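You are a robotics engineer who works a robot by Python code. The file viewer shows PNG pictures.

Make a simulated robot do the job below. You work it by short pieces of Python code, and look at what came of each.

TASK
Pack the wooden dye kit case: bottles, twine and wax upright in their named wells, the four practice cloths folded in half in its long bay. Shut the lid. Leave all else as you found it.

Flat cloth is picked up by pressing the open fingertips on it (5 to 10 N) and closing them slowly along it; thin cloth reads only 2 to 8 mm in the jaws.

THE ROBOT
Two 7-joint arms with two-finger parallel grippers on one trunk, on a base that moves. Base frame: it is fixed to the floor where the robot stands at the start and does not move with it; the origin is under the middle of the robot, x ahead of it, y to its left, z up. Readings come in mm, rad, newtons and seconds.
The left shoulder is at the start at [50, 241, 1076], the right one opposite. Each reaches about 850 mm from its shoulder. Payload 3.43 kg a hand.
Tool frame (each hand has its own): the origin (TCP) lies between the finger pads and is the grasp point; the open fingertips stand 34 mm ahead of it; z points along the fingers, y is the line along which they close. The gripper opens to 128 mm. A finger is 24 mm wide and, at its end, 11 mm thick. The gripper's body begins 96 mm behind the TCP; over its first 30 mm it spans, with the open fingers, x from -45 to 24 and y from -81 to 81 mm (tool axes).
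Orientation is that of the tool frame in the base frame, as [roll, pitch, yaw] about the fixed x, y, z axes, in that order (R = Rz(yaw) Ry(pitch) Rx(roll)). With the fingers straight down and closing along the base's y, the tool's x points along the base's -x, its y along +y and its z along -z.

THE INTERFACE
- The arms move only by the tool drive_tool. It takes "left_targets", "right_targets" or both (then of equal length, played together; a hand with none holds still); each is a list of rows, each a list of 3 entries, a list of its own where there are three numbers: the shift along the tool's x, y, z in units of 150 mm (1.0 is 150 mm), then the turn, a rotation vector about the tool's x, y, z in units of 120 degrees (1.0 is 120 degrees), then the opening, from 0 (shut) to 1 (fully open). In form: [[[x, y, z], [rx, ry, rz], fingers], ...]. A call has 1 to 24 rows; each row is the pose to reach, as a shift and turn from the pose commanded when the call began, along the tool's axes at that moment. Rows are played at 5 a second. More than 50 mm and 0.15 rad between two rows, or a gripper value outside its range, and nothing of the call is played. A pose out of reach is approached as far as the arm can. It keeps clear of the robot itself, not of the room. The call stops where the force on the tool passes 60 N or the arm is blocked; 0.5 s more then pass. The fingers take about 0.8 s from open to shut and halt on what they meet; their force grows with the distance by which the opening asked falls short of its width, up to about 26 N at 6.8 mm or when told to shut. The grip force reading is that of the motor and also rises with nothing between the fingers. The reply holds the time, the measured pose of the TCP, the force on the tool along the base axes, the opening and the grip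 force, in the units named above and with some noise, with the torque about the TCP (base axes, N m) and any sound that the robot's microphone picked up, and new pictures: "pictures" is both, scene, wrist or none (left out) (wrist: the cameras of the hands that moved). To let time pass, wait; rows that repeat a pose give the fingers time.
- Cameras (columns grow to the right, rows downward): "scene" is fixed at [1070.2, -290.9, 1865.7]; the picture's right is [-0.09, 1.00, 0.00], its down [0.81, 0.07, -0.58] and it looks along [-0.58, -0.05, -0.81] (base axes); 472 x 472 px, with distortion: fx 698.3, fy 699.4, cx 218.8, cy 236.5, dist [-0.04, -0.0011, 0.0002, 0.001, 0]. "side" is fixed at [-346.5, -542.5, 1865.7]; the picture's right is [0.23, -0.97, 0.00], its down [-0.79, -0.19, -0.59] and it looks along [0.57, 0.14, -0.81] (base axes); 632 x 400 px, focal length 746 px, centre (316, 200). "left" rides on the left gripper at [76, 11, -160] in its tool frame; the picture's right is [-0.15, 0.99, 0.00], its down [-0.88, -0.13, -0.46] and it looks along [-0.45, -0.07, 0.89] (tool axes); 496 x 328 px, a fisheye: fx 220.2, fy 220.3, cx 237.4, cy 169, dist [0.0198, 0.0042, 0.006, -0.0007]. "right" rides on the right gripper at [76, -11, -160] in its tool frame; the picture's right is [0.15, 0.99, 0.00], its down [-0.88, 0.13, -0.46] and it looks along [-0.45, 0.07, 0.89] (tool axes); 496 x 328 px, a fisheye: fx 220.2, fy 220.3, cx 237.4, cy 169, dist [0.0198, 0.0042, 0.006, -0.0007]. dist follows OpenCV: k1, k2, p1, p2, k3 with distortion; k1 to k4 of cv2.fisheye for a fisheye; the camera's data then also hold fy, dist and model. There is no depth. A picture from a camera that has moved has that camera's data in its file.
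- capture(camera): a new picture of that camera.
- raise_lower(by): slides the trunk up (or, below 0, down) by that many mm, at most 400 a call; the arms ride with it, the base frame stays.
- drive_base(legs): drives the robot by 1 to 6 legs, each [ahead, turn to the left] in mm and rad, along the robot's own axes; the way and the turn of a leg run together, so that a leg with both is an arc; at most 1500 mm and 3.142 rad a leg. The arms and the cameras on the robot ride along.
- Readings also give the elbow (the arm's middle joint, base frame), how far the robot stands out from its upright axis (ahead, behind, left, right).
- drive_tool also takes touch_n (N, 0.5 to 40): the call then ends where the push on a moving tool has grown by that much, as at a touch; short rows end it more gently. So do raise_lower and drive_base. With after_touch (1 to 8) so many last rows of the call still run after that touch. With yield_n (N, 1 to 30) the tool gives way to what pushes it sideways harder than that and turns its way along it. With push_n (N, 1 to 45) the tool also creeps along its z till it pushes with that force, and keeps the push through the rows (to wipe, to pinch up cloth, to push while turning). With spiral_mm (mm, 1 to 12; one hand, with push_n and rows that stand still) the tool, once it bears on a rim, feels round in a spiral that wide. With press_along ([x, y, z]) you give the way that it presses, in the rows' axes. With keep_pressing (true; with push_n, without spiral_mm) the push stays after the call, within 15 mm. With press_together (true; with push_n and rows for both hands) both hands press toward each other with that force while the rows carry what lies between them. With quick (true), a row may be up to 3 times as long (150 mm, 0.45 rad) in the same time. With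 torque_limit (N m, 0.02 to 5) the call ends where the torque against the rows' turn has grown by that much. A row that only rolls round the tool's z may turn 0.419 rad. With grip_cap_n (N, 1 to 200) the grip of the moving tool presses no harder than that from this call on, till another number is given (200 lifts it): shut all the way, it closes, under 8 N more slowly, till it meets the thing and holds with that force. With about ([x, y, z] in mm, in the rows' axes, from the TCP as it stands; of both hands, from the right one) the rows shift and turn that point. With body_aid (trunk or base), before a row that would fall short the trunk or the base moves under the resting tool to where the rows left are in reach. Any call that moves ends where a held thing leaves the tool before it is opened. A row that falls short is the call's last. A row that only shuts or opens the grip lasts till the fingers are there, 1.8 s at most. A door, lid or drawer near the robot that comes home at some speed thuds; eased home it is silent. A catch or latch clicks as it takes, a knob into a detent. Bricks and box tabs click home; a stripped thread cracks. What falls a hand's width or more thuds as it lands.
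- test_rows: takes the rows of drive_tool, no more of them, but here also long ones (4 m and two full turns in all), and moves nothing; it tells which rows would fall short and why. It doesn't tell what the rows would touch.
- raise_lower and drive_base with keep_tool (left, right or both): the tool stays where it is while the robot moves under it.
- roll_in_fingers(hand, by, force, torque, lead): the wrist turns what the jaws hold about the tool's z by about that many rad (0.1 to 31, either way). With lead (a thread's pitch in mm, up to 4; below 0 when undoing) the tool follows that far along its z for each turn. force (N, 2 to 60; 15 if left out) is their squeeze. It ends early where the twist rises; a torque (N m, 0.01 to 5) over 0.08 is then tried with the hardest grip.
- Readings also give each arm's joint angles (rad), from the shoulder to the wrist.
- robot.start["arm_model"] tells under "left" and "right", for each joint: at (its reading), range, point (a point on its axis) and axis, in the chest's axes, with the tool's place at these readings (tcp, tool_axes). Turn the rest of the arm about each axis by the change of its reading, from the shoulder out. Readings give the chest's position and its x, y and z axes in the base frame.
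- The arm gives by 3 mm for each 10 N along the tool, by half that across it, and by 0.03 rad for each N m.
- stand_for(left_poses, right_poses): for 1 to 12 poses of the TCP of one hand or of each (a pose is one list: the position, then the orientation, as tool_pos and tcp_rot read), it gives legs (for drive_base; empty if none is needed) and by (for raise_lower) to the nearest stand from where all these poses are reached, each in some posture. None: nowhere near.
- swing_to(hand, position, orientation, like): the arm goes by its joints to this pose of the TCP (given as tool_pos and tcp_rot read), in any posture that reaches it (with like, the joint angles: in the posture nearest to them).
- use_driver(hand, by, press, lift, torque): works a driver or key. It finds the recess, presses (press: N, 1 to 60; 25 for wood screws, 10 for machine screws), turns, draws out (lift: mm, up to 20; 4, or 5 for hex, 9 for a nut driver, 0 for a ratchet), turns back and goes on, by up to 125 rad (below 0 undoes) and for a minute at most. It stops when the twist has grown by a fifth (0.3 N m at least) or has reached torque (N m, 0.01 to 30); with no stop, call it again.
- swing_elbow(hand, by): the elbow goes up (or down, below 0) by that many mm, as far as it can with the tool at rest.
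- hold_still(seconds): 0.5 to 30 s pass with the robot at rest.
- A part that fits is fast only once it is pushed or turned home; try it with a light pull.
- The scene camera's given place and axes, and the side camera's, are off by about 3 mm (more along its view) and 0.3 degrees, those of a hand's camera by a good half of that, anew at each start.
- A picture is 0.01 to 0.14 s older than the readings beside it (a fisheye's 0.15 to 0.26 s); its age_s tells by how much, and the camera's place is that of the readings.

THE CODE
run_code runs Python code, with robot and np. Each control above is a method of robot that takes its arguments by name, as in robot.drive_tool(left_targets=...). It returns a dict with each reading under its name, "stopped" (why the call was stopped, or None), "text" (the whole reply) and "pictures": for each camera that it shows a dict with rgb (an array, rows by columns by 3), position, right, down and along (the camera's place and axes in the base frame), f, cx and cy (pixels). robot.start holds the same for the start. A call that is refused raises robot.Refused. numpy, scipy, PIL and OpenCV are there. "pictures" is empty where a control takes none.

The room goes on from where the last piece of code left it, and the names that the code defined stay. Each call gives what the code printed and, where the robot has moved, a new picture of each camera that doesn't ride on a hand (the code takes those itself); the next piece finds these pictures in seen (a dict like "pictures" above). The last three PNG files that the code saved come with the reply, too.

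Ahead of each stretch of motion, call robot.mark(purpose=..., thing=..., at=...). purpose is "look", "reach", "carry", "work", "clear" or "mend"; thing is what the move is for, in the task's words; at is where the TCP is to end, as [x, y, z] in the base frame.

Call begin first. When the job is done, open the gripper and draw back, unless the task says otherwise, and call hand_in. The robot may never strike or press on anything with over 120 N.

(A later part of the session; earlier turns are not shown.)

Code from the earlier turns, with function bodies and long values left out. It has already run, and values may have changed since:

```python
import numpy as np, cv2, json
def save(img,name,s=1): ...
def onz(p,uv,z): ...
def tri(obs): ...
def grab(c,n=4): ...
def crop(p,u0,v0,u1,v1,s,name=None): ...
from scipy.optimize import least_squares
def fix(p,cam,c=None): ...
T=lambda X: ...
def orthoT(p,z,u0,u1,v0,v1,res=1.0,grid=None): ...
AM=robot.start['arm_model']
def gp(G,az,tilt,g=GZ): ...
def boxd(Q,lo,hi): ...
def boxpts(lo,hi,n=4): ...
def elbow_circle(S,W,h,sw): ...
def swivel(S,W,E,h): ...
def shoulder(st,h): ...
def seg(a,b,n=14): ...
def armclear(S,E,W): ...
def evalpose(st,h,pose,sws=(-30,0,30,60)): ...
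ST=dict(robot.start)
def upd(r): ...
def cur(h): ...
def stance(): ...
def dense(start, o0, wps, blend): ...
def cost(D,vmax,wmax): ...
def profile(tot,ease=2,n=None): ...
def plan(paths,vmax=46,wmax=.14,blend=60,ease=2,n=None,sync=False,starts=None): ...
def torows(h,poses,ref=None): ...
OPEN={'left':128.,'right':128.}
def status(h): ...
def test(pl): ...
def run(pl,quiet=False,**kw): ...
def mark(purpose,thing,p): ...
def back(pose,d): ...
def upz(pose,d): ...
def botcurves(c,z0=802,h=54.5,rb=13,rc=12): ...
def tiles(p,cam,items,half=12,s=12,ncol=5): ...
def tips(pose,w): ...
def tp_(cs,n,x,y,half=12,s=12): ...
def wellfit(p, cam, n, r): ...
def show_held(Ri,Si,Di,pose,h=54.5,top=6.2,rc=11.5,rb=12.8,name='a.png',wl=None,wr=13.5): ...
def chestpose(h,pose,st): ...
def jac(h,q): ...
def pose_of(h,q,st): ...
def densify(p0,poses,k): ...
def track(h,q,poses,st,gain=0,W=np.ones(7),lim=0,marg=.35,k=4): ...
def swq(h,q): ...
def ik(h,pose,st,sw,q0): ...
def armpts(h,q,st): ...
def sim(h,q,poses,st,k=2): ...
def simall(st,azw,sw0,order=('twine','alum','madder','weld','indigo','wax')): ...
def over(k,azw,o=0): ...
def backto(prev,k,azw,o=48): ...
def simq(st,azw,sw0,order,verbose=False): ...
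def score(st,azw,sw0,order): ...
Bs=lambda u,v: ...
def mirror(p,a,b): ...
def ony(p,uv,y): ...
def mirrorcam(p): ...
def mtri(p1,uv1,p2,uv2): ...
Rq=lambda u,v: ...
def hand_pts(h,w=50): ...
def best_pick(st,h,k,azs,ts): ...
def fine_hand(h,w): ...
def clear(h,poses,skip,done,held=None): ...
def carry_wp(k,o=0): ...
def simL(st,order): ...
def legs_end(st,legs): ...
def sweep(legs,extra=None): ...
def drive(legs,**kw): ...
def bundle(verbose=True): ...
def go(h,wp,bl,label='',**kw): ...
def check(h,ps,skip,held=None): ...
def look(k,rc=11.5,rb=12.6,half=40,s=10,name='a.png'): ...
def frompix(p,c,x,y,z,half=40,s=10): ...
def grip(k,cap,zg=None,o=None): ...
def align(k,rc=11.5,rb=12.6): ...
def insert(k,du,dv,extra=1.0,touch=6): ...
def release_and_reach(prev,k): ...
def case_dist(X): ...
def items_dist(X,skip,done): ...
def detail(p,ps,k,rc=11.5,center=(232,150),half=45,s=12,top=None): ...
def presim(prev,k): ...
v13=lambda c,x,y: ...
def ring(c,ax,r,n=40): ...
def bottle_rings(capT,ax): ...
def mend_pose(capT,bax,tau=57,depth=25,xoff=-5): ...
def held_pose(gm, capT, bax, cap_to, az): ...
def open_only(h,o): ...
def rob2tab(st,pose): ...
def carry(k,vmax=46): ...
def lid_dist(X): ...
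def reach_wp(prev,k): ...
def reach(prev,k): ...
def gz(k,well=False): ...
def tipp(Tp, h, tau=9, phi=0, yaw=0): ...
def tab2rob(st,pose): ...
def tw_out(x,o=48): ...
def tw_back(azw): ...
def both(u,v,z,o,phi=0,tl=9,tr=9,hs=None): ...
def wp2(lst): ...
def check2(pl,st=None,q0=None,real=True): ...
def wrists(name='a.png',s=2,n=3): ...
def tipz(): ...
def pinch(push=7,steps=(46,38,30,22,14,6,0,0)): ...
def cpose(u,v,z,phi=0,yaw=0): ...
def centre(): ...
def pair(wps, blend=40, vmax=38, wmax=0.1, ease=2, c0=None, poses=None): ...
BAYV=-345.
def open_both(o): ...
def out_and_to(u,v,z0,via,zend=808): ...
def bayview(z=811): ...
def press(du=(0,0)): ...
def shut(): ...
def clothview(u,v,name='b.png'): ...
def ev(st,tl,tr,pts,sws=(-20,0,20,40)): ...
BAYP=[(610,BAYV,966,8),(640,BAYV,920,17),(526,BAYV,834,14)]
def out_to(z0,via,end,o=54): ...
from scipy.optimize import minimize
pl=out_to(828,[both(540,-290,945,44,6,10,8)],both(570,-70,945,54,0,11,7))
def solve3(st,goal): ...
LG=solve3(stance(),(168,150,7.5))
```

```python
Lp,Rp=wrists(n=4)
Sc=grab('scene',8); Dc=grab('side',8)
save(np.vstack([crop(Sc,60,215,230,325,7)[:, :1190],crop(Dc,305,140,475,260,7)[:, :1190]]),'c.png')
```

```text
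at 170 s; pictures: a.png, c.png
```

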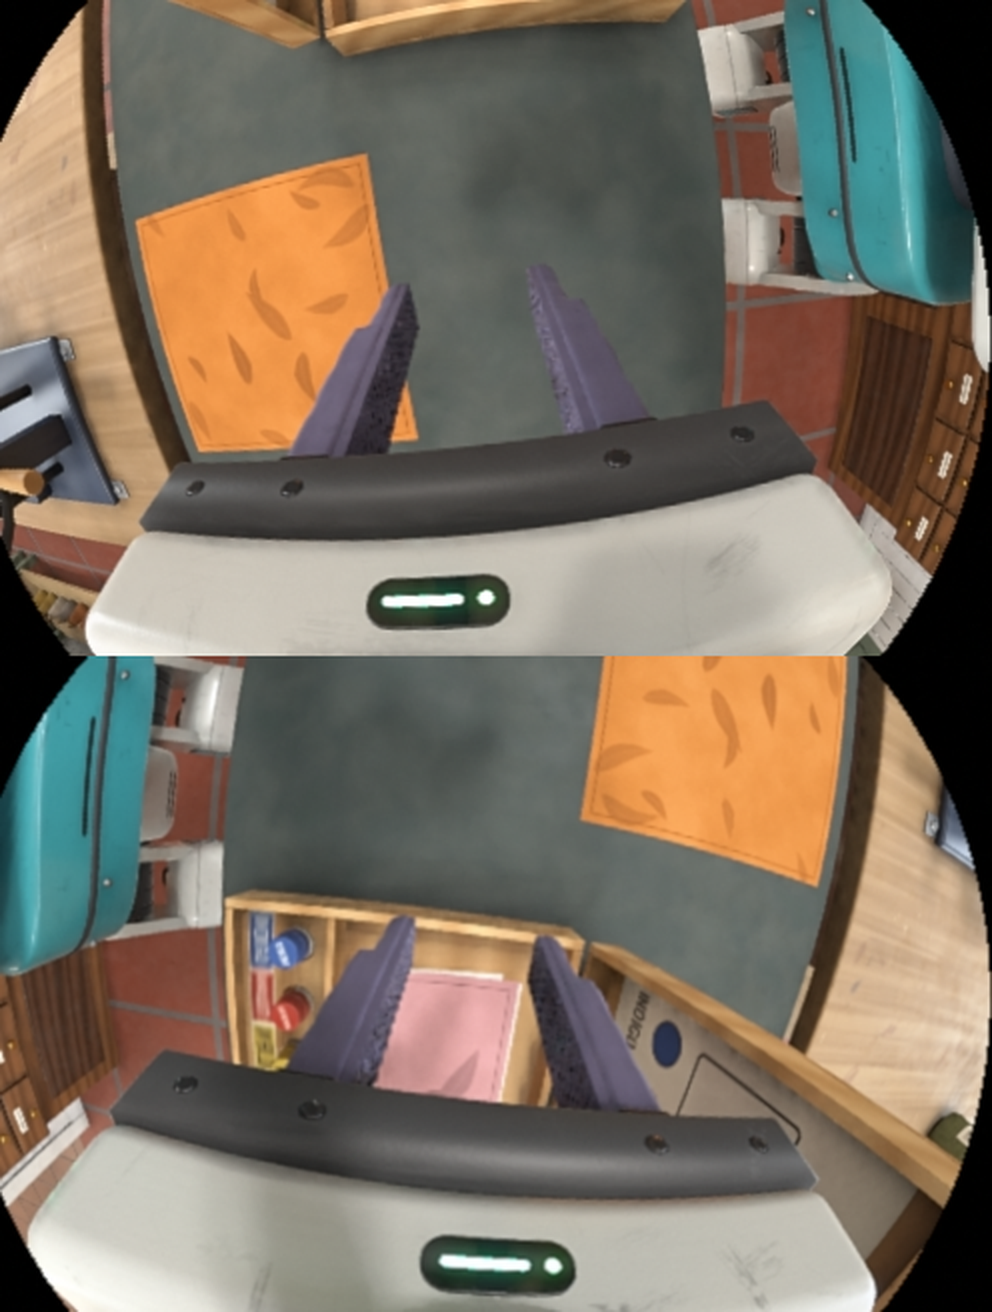

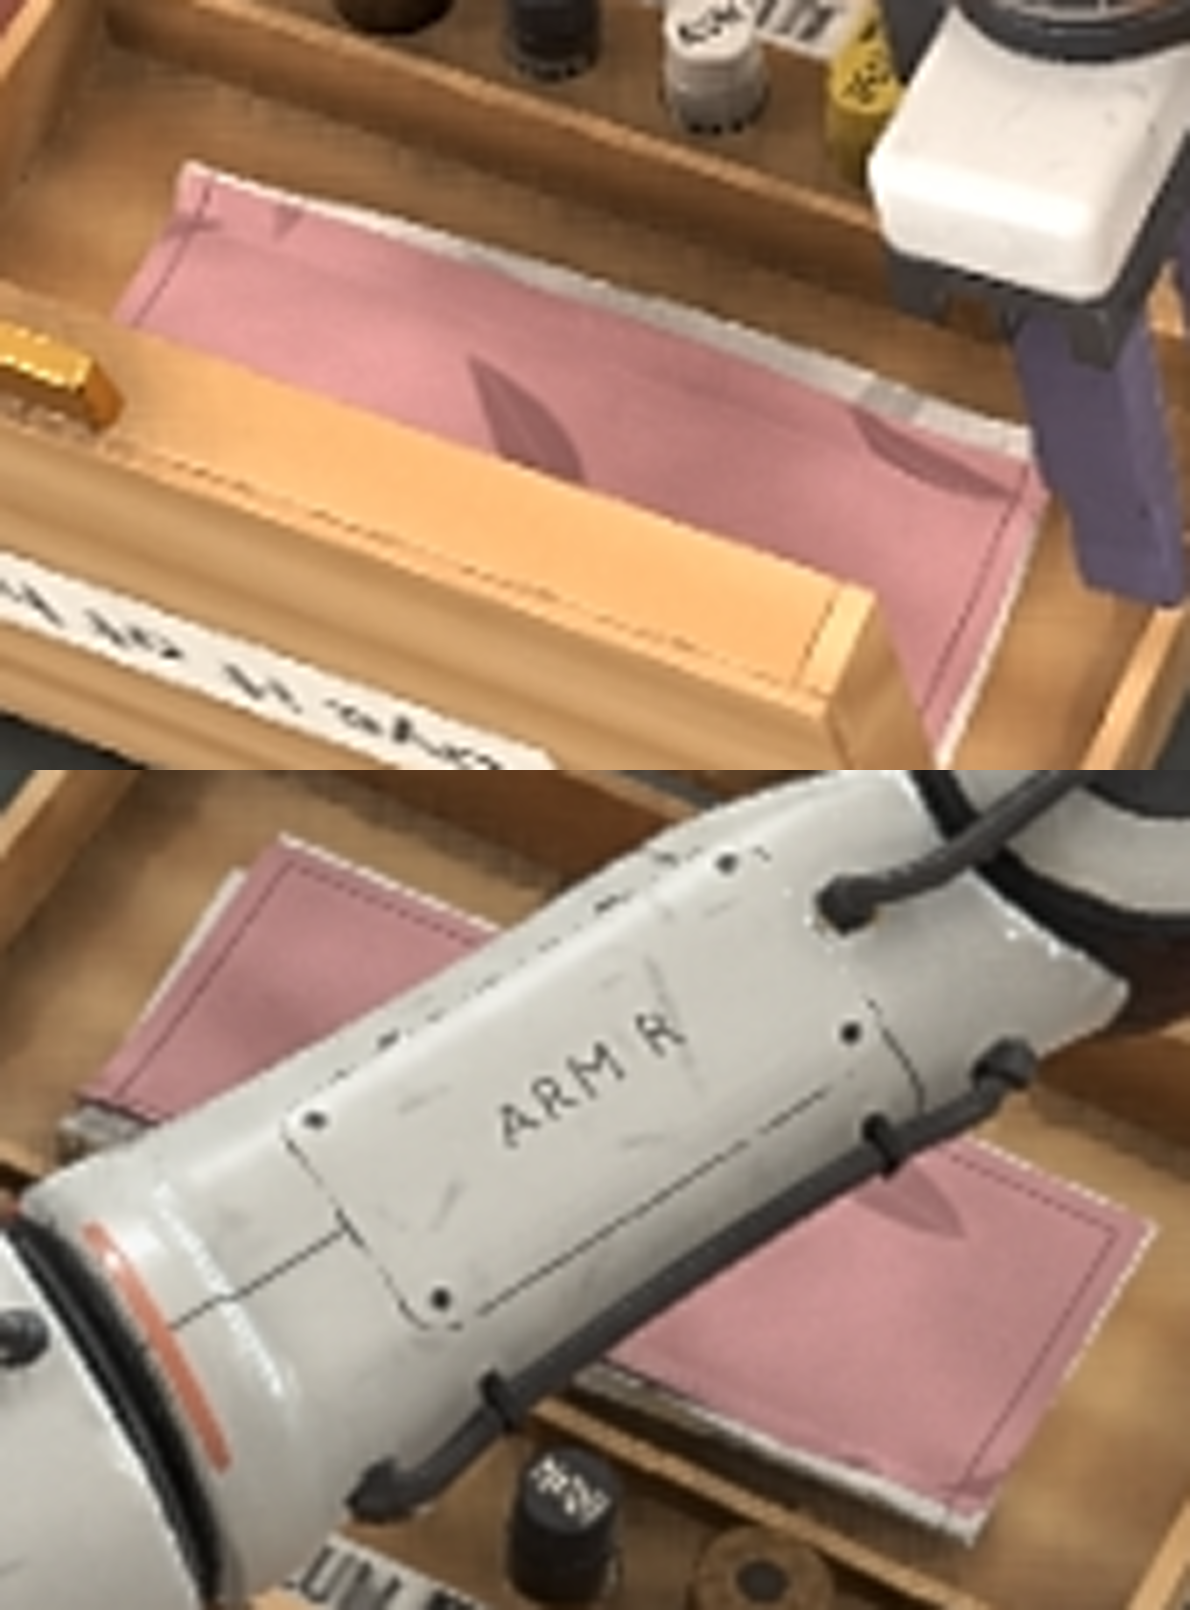

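```python
P0=robot.start['pictures']; print(P0.keys())
a=orthoT(fix(P0['scene'],'scene'),801,360,640,-100,180,.4,20)
b=orthoT(fix(Sc,'scene'),815,348,628,-486.5,-206.5,.4,20)
c_=orthoT(fix(Dc,'side'),815,348,628,-486.5,-206.5,.4,20)
d=orthoT(fix(Rp,'right'),815,348,628,-486.5,-206.5,.4,20)
save(np.vstack([np.hstack([a,b]),np.hstack([c_,d])]),'b.png')
```

```text
dict_keys(['scene', 'right', 'left', 'side'])
at 170 s; pictures: b.png
```

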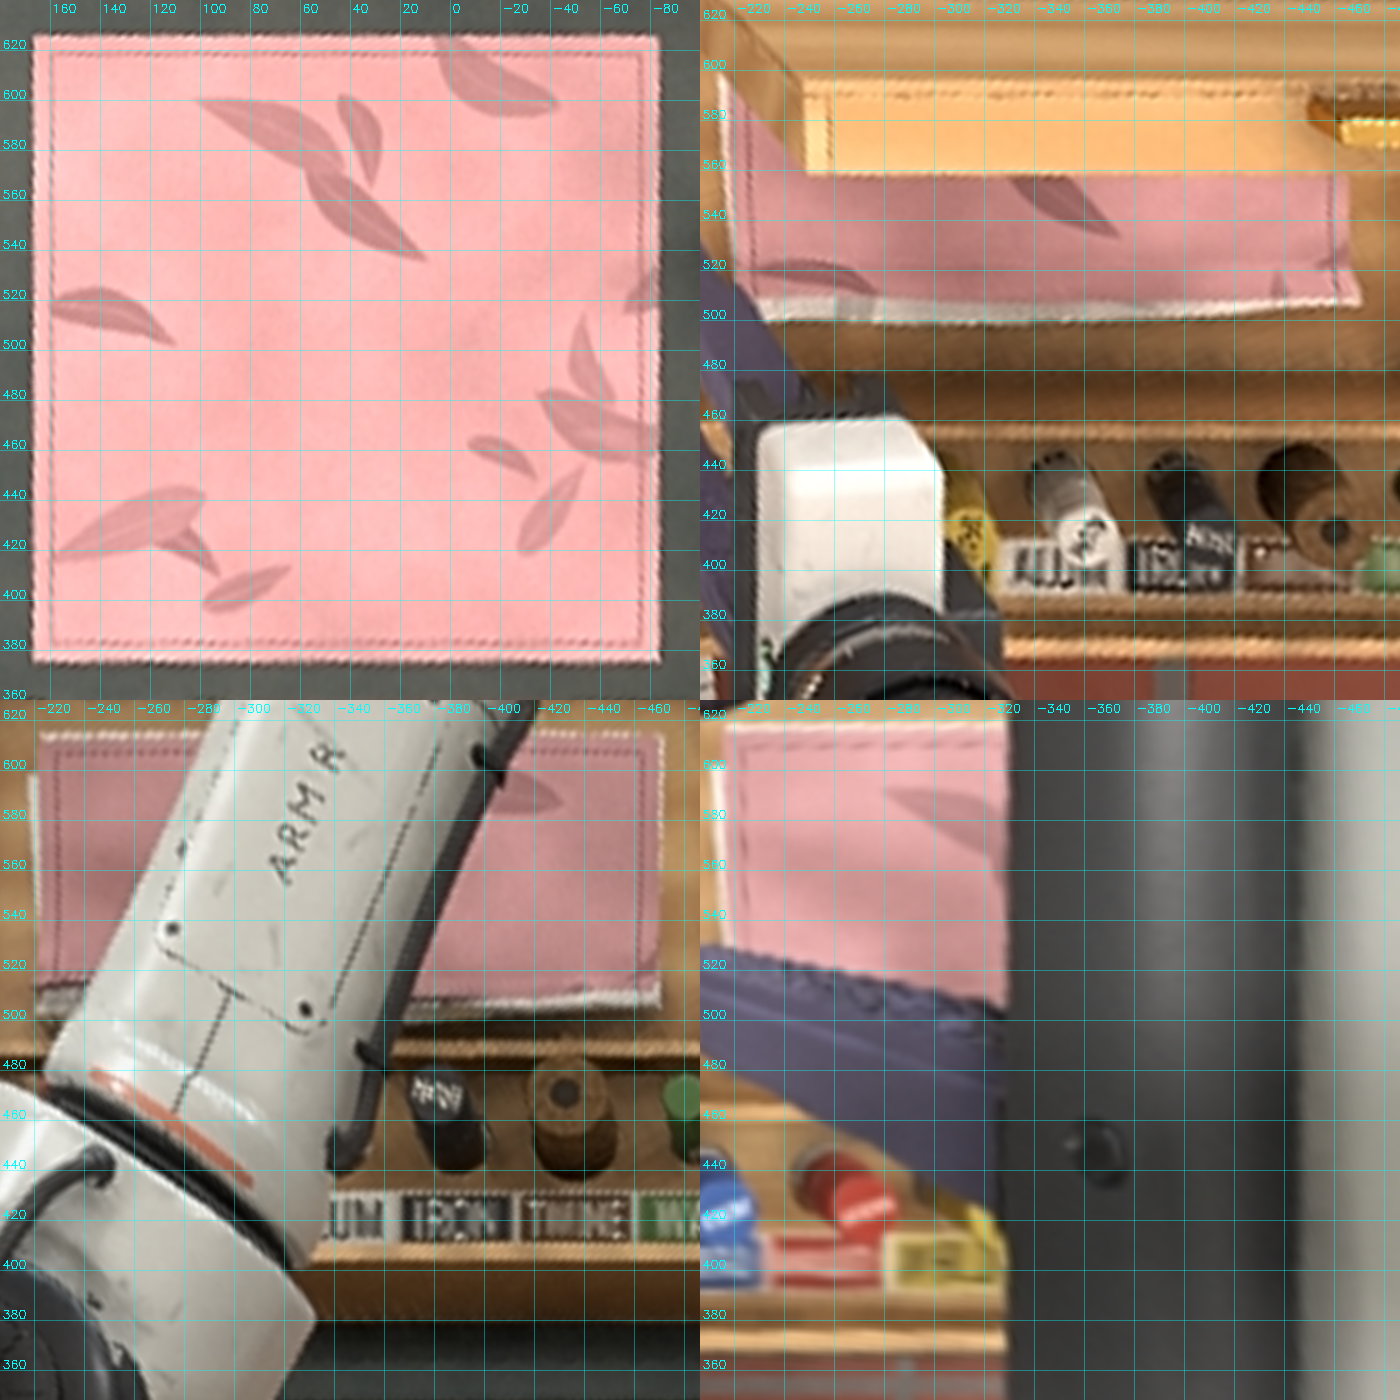

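```python
save(np.hstack([orthoT(fix(Lp,'left'),0,-900,1100,-600,1400,3,200),orthoT(fix(P0['left'],'left'),0,-900,1100,-600,1400,3,200)]),'b.png')
save(np.hstack([P0['left']['rgb'],P0['right']['rgb']]),'a.png',1.5)
```

```text
at 170 s; pictures: b.png, a.png
```

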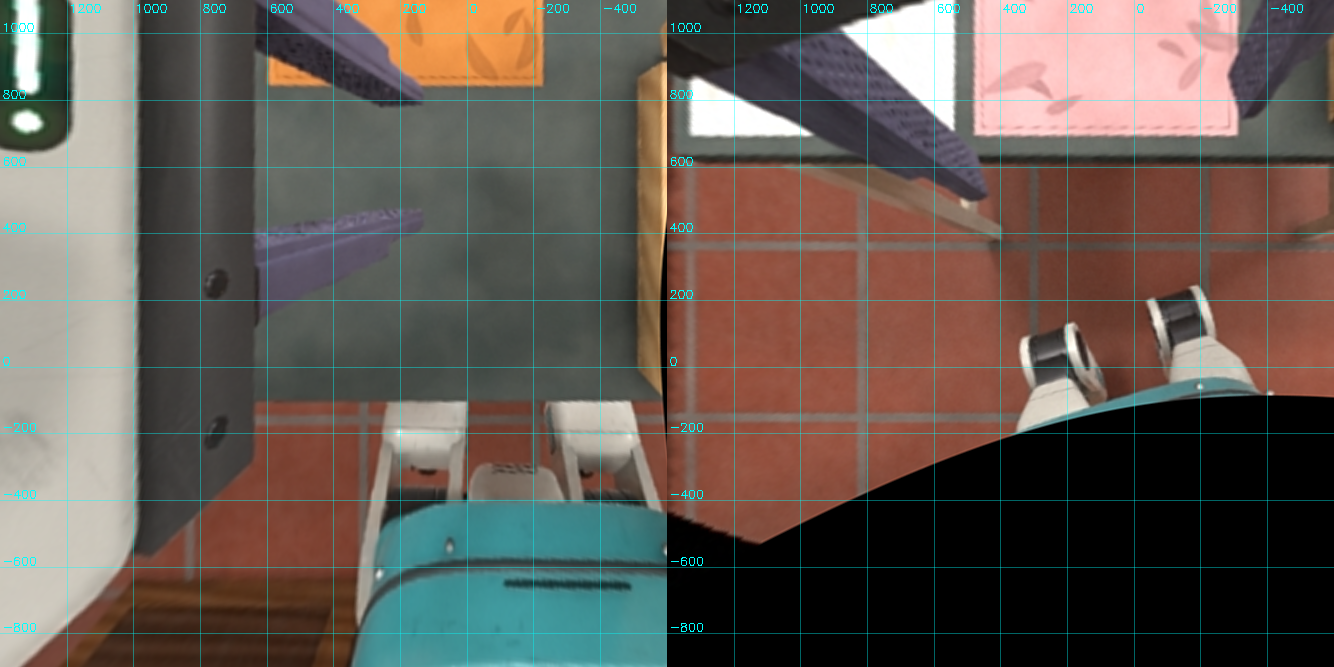

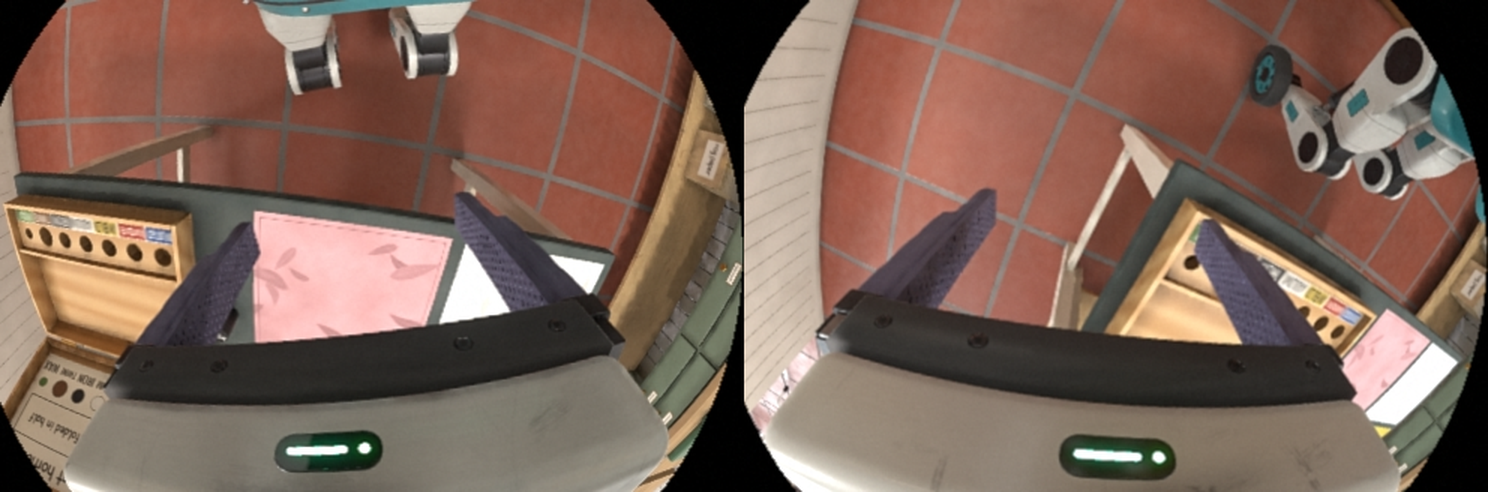

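```python
L0,R0p=fix(P0['left'],'left'),fix(P0['right'],'right')
save(np.hstack([crop(L0,170,0,330,130,4),crop(R0p,330,10,490,140,4)]),'a.png')
save(crop(Dc,130,290,330,400,5),'c.png')
print(robot.start['stands out'],robot.start['chest position'])
```

```text
[390.0, 280.0, 300.0, 790.0] [-0.0, 0.0, 1076.4]
at 170 s; pictures: a.png, c.png
```

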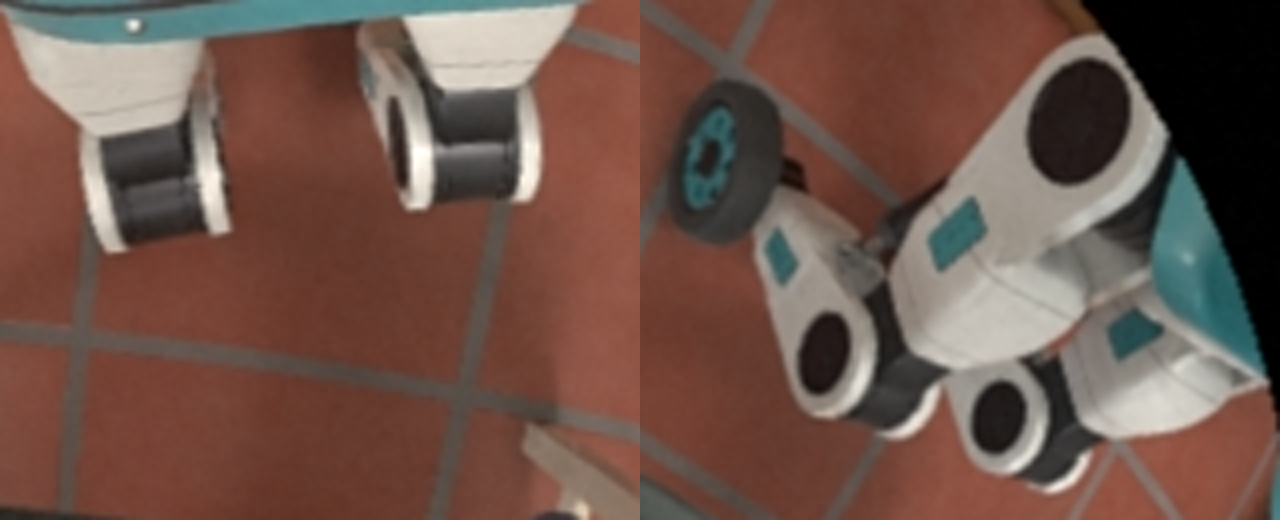

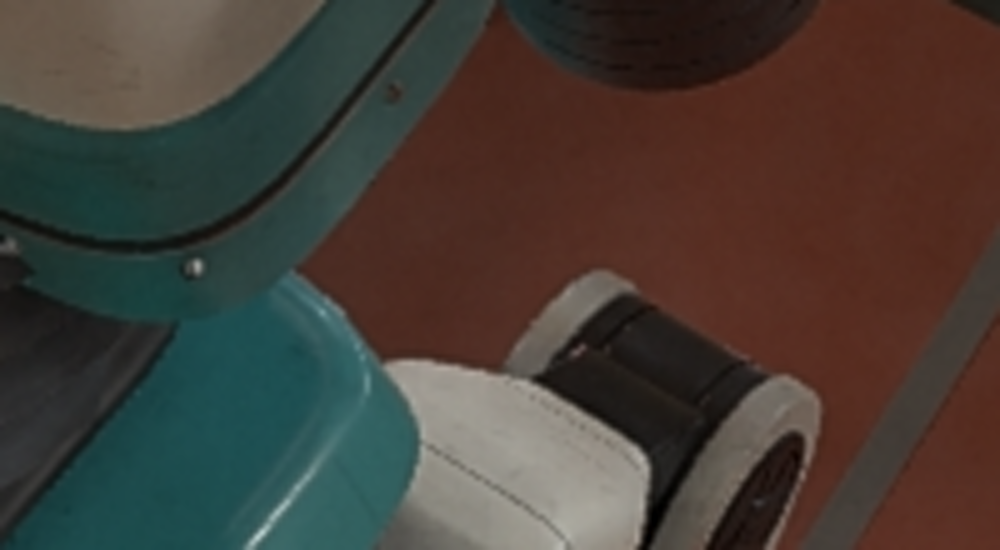

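```python
X,e=tri([(L0,(170+398/4,0+138/4)),(R0p,(330+(1000-640)/4,10+416/4))]); print('left knee inner hub (base=robot frame)',X,e)
X,e=tri([(L0,(170+88/4,0+185/4)),(R0p,(330+(825-640)/4,10+353/4))]); print('right knee outer hub',X,e)
X,e=tri([(L0,(170+118/4,0+251/4)),(R0p,(330+(828-640)/4,10+418/4))]); print('right knee outer front',X,e)
X,e=tri([(L0,(170+525/4,0+200/4)),(R0p,(330+(1055-640)/4,10+490/4))]); print('left knee outer front',X,e)
print('leg foot',T(onz(L0,(170+528/4,425/4),0)),T(onz(L0,(170+522/4,455/4),0)),T(onz(L0,(170+548/4,430/4),0)))
save(crop(L0,280,90,420,190,7),'a.png')
```

```text
left knee inner hub (base=robot frame) [133.3  76.5 387.1] [0.3, 0.3]
right knee outer hub [ 134.5 -188.4  394.1] [0.0, 0.0]
right knee outer front [ 195.2 -170.9  404.6] [2.0, 2.0]
left knee outer front [191.9 172.7 418.9] [5.6, 5.6]
leg foot [387.5 401.6   0. ] [430.6 403.2   0. ] [388.6 431.6   0. ]
at 170 s; pictures: a.png
```

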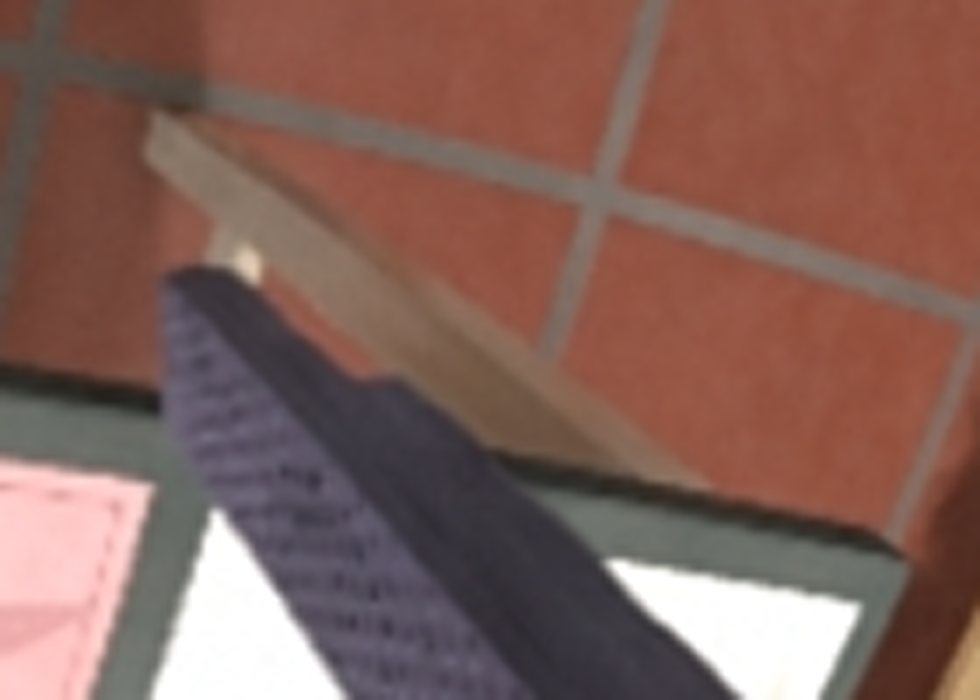

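```python
def solve3(st,goal,a1):
    def legs(x): return [[-x[0]*100,-a1],[0,x[1]],[x[2]*100,-x[3]]]
    s=least_squares(lambda x:np.append((legs_end(st,legs(x))-np.array(goal))/[100,100,57],0),[2.3,1.6,3,1.]); return [[float(a),float(b)] for a,b in legs(s.x)]
def solve3b(st,goal,a1,hmax):
    def legs(x): return [[-x[0]*100,-a1],[0,np.radians(hmax-st[2])+a1],[x[1]*100,np.radians(goal[2]-hmax)]]
    s=least_squares(lambda x:(legs_end(st,legs(x))-np.array(goal))[:2]/100,[2.3,3]); return [[float(a),float(b)] for a,b in legs(s.x)]
def knees(legs):
    st=stance(); m=999
    for i,(d,a) in enumerate(legs):
        for t in np.linspace(0,1,30):
            s=legs_end(st,legs[:i]+[[d*t,a*t]]); c,sn=np.cos(np.radians(s[2])),np.sin(np.radians(s[2]))
            for x,y in [(198,185),(198,-185),(198,76),(198,-76),(0,280),(0,-280)]:
                p=np.array([s[0]+x*c-y*sn,s[1]+x*sn+y*c]); m=min(m,np.linalg.norm(p-[385,398]),np.linalg.norm(p-[385,-495]))
    return m
LG=solve3b(stance(),(168,150,7.5),np.radians(25),66); print(LG,knees(LG)); sweep(LG)
mark('reach','yellow practice cloth',[770.7,311.6,836])
r=drive(LG)
```

```text
[[-231.63078594904513, -0.4363323129985824], [0.0, 1.6117062867888552], [301.3376880809745, -1.0210176124166828]] 59.257163113830806
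sweep (hand-lid, hand-other, arm-lid) {'left': array([177., 107., 233.]), 'right': array([ 62.,  83., 104.])} body reaches u=318 end [168.  150.    7.5]
t 178.5 stopped: None | stance [ 165.9  148.6    7.3 1077.9] stands out [480.0, 280.0, 490.0, 440.0]
   >> ['stops so far: 1']
at 179 s; pictures: scene, side
```

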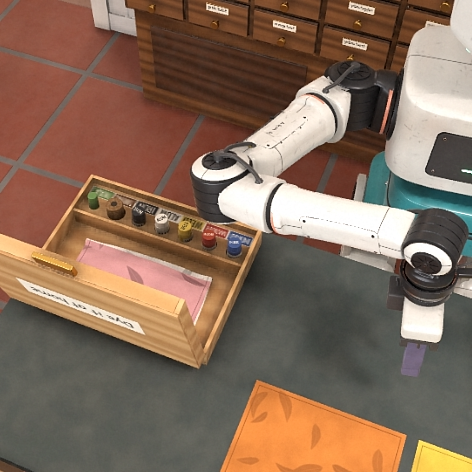

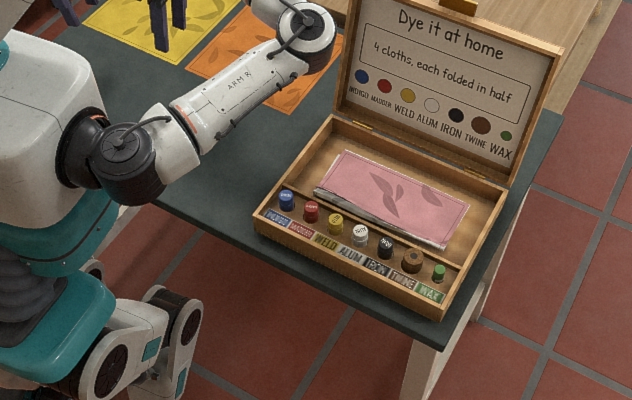

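```python
Dc=grab('side',8); Sc=grab('scene',8)
save(crop(Dc,300,140,480,265,8),'c.png')
save(np.vstack([orthoT(fix(Dc,'side'),815,480,640,-490,-200,.3,20),orthoT(fix(Sc,'scene'),815,480,570,-490,-200,.3,20)]),'a.png')
clothview(770.7,311.6)
pl=plan(wp2([both(745,300,900,54,0,11,7),both(770.7,311.6,850,54,0,11,7),both(770.7,311.6,809,54,0,11,7)]),blend=[60,22],vmax=42,sync=True)
q=check2(pl)
```

```text
left n=10 arm 506 hand 437 lim 0.47(j6) sw 12..13 end 13 err 0 | lid 437 case 6 items 502 held 999 reach 399..589 [1.64, 0.3, -1.82, 0.67, -1.16, 1.44, -1.36]
right n=10 arm 97 hand 251 lim 0.27(j6) sw -6..-4 end -4 err 0 | lid 251 case 7 items 335 held 999 reach 419..591 [1.55, -0.03, -1.5, 0.65, -1.56, 1.51, -0.76]
every row is in reach
at 179 s; pictures: scene, side, c.png, a.png, b.png
```

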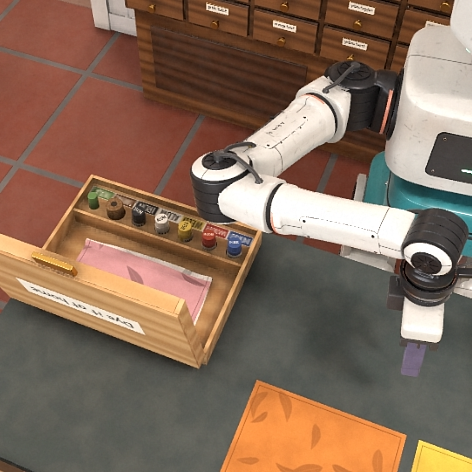

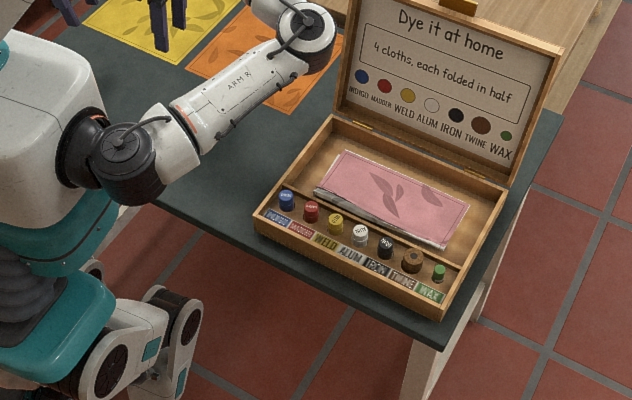

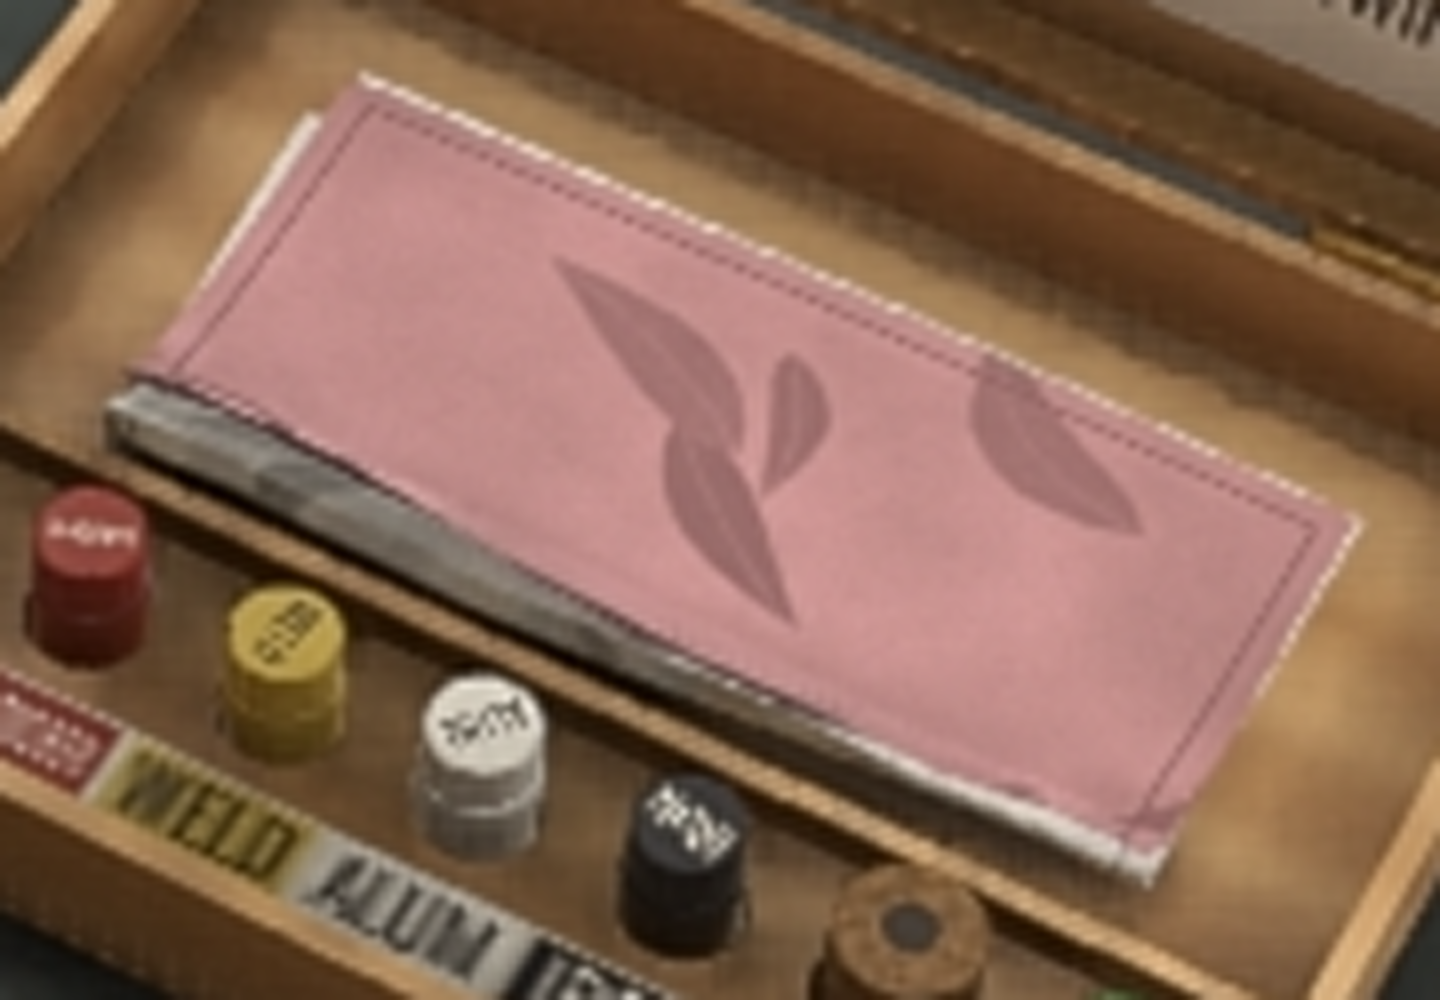

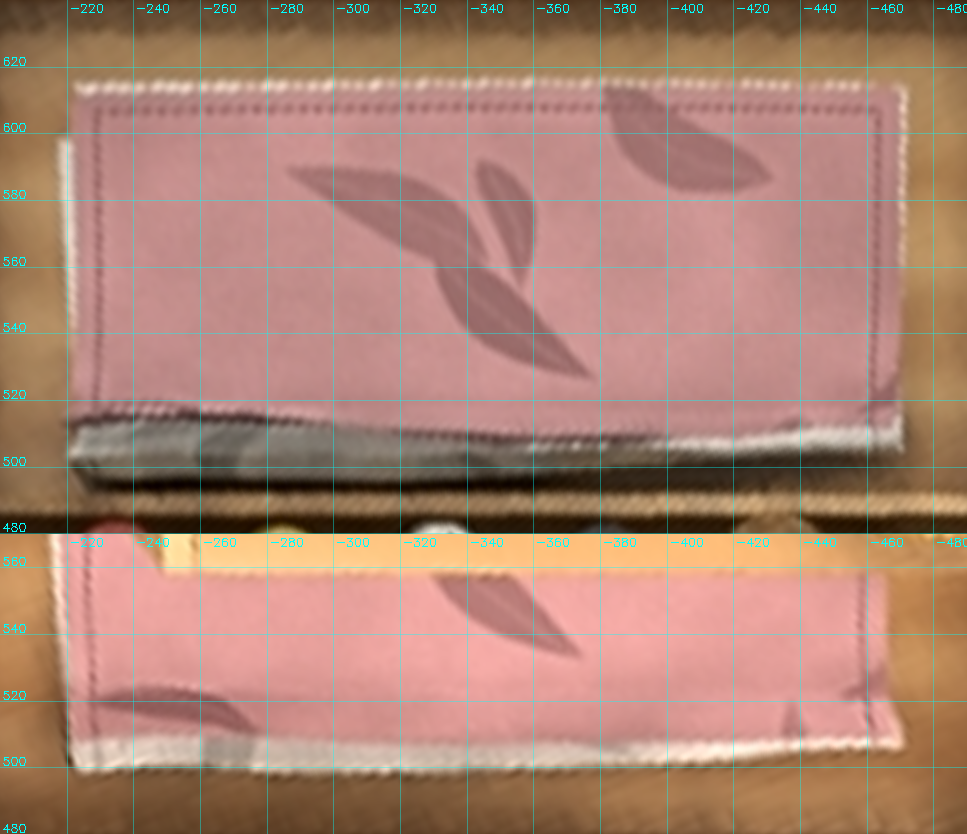

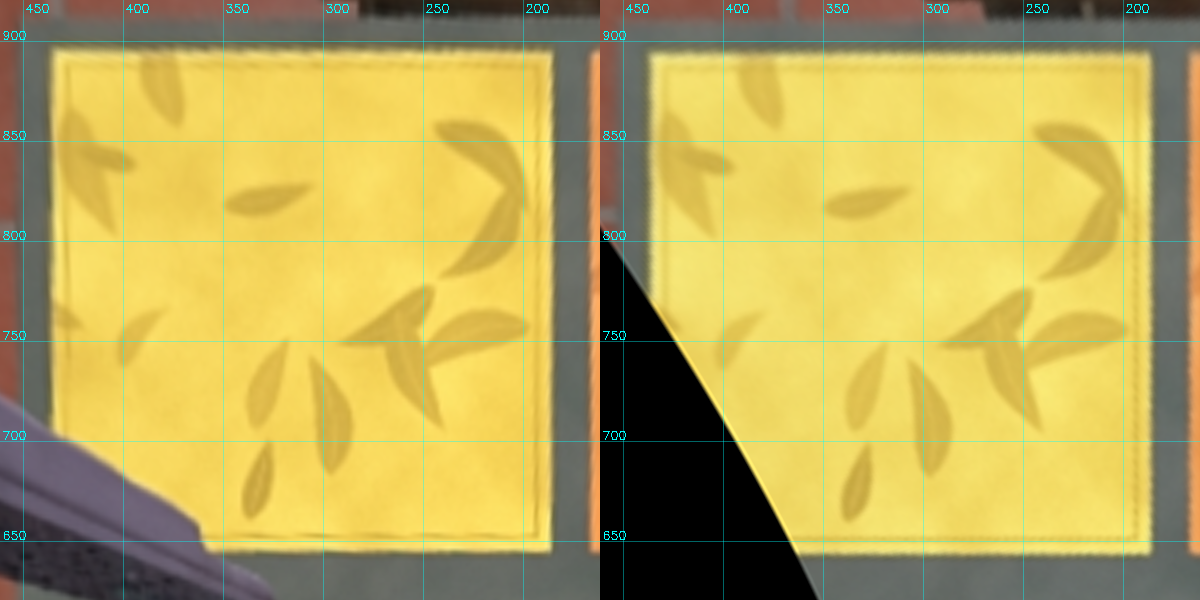

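```python
mark('reach','yellow practice cloth',[770,311,836])
pl=plan(wp2([both(745,300,900,54,0,11,7),both(770,311.2,850,54,0,11,7),both(770,311.2,809,54,0,11,7)]),blend=[60,22],vmax=42,sync=True)
r=run(pl); print(tipz())
Lp,Rp=clothview(770,311)
```

```text
t 181.0 stopped: None | stance [ 166.1  148.6    7.3 1077.9]
left tcp [770.  409.  842.3] G [769.9 404.  816.3] F [ 0.4 -0.8  1.2] w 54.0 grip 0.2 
    q [1.64, 0.3, -1.8, 0.68, -1.18, 1.45, -1.35] elbow [ 474.5  505.1 1094. ] swivel 13 reach 588 armclear 570
    err [-0.  -0.2 -0.1] [0.11, 0.09, 0.0]
right tcp [770.  216.  843.3] G [769.9 219.2 817. ] F [1.4 2.4 0.7] w 53.8 grip 0.1 
    q [1.54, -0.03, -1.49, 0.65, -1.57, 1.52, -0.76] elbow [ 549.4  -15.7 1071. ] swivel -5 reach 590 armclear 151
    err [-0.   0.5  0.6] [-0.18, 0.09, -0.06]
   >> ["left joints allow a turn about the tool's z of: [1.571, -4.538]", "right joints allow a turn about the tool's z of: [3.665, -2.094]", 'stops so far: 1']
{'left': array([769.9, 402.6, 808.9]), 'right': array([769.9, 220.1, 809.5])}
at 181 s; pictures: scene, side, b.png
```

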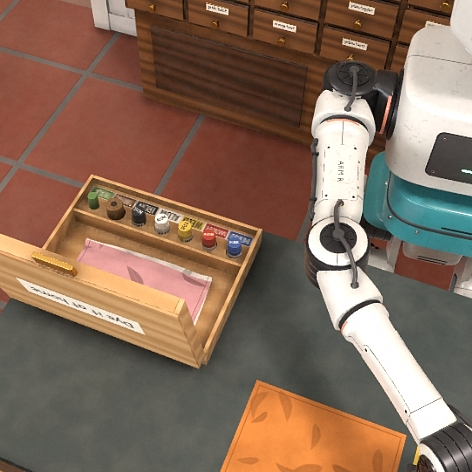

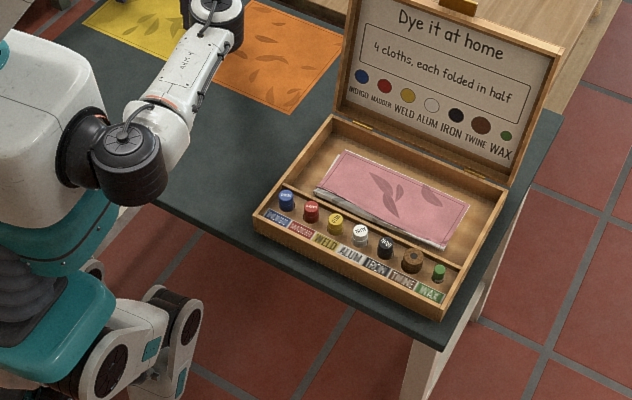

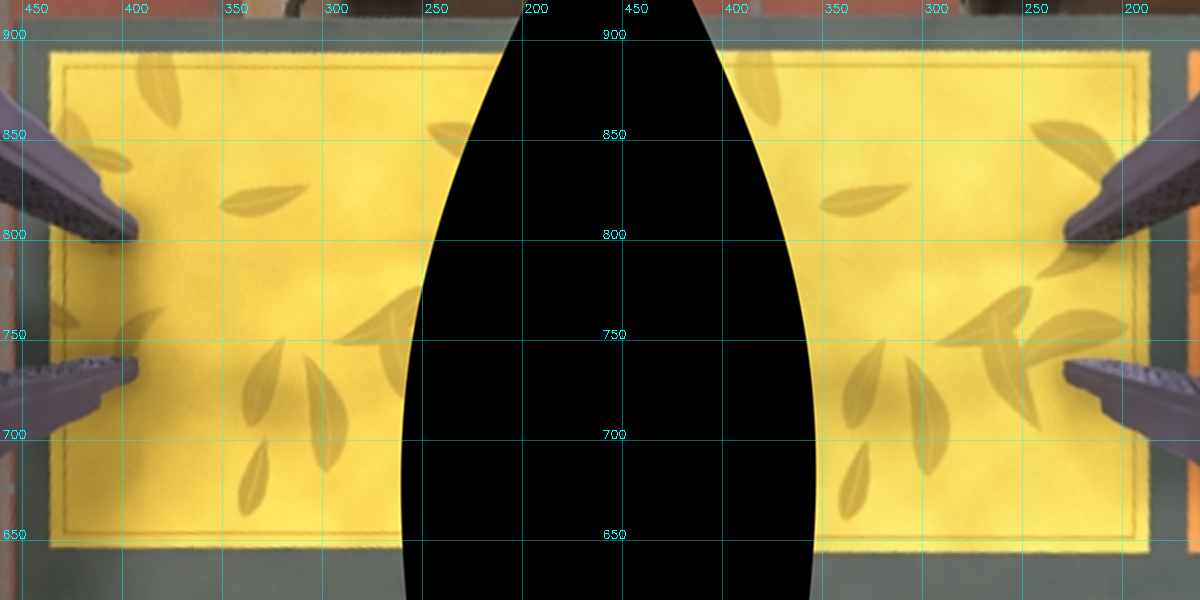

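```python
mark('work','yellow practice cloth',[770,311,836])
press()
r=pinch(steps=(45,36,27,18,9,0))
if max(ST[h+'_gripper_width'] for h in AM)>6: shut()
Lp,Rp=clothview(770,311); wrists()
```

```text
>> ["left joints allow a turn about the tool's z of: [1.571, -4.363]", "right joints allow a turn about the tool's z of: [3.665, -2.094]", 'stops so far: 1']
{'left': array([770. , 402.8, 803. ]), 'right': array([770.1, 220. , 802.1])} {'left': array([0.1, 0.9, 6.5]), 'right': array([ 1.2, -0.8,  6.8])}
t 185.6 None {'left': array([770.6, 402.5, 803.1]), 'right': array([769.5, 220.2, 802.3])} {'left': (1.9, 24.0, array([-1.2, -0.3,  8.7])), 'right': (1.9, 19.9, array([-1.1,  2.7,  5. ]))}
at 186 s; pictures: scene, side, b.png, a.png
```

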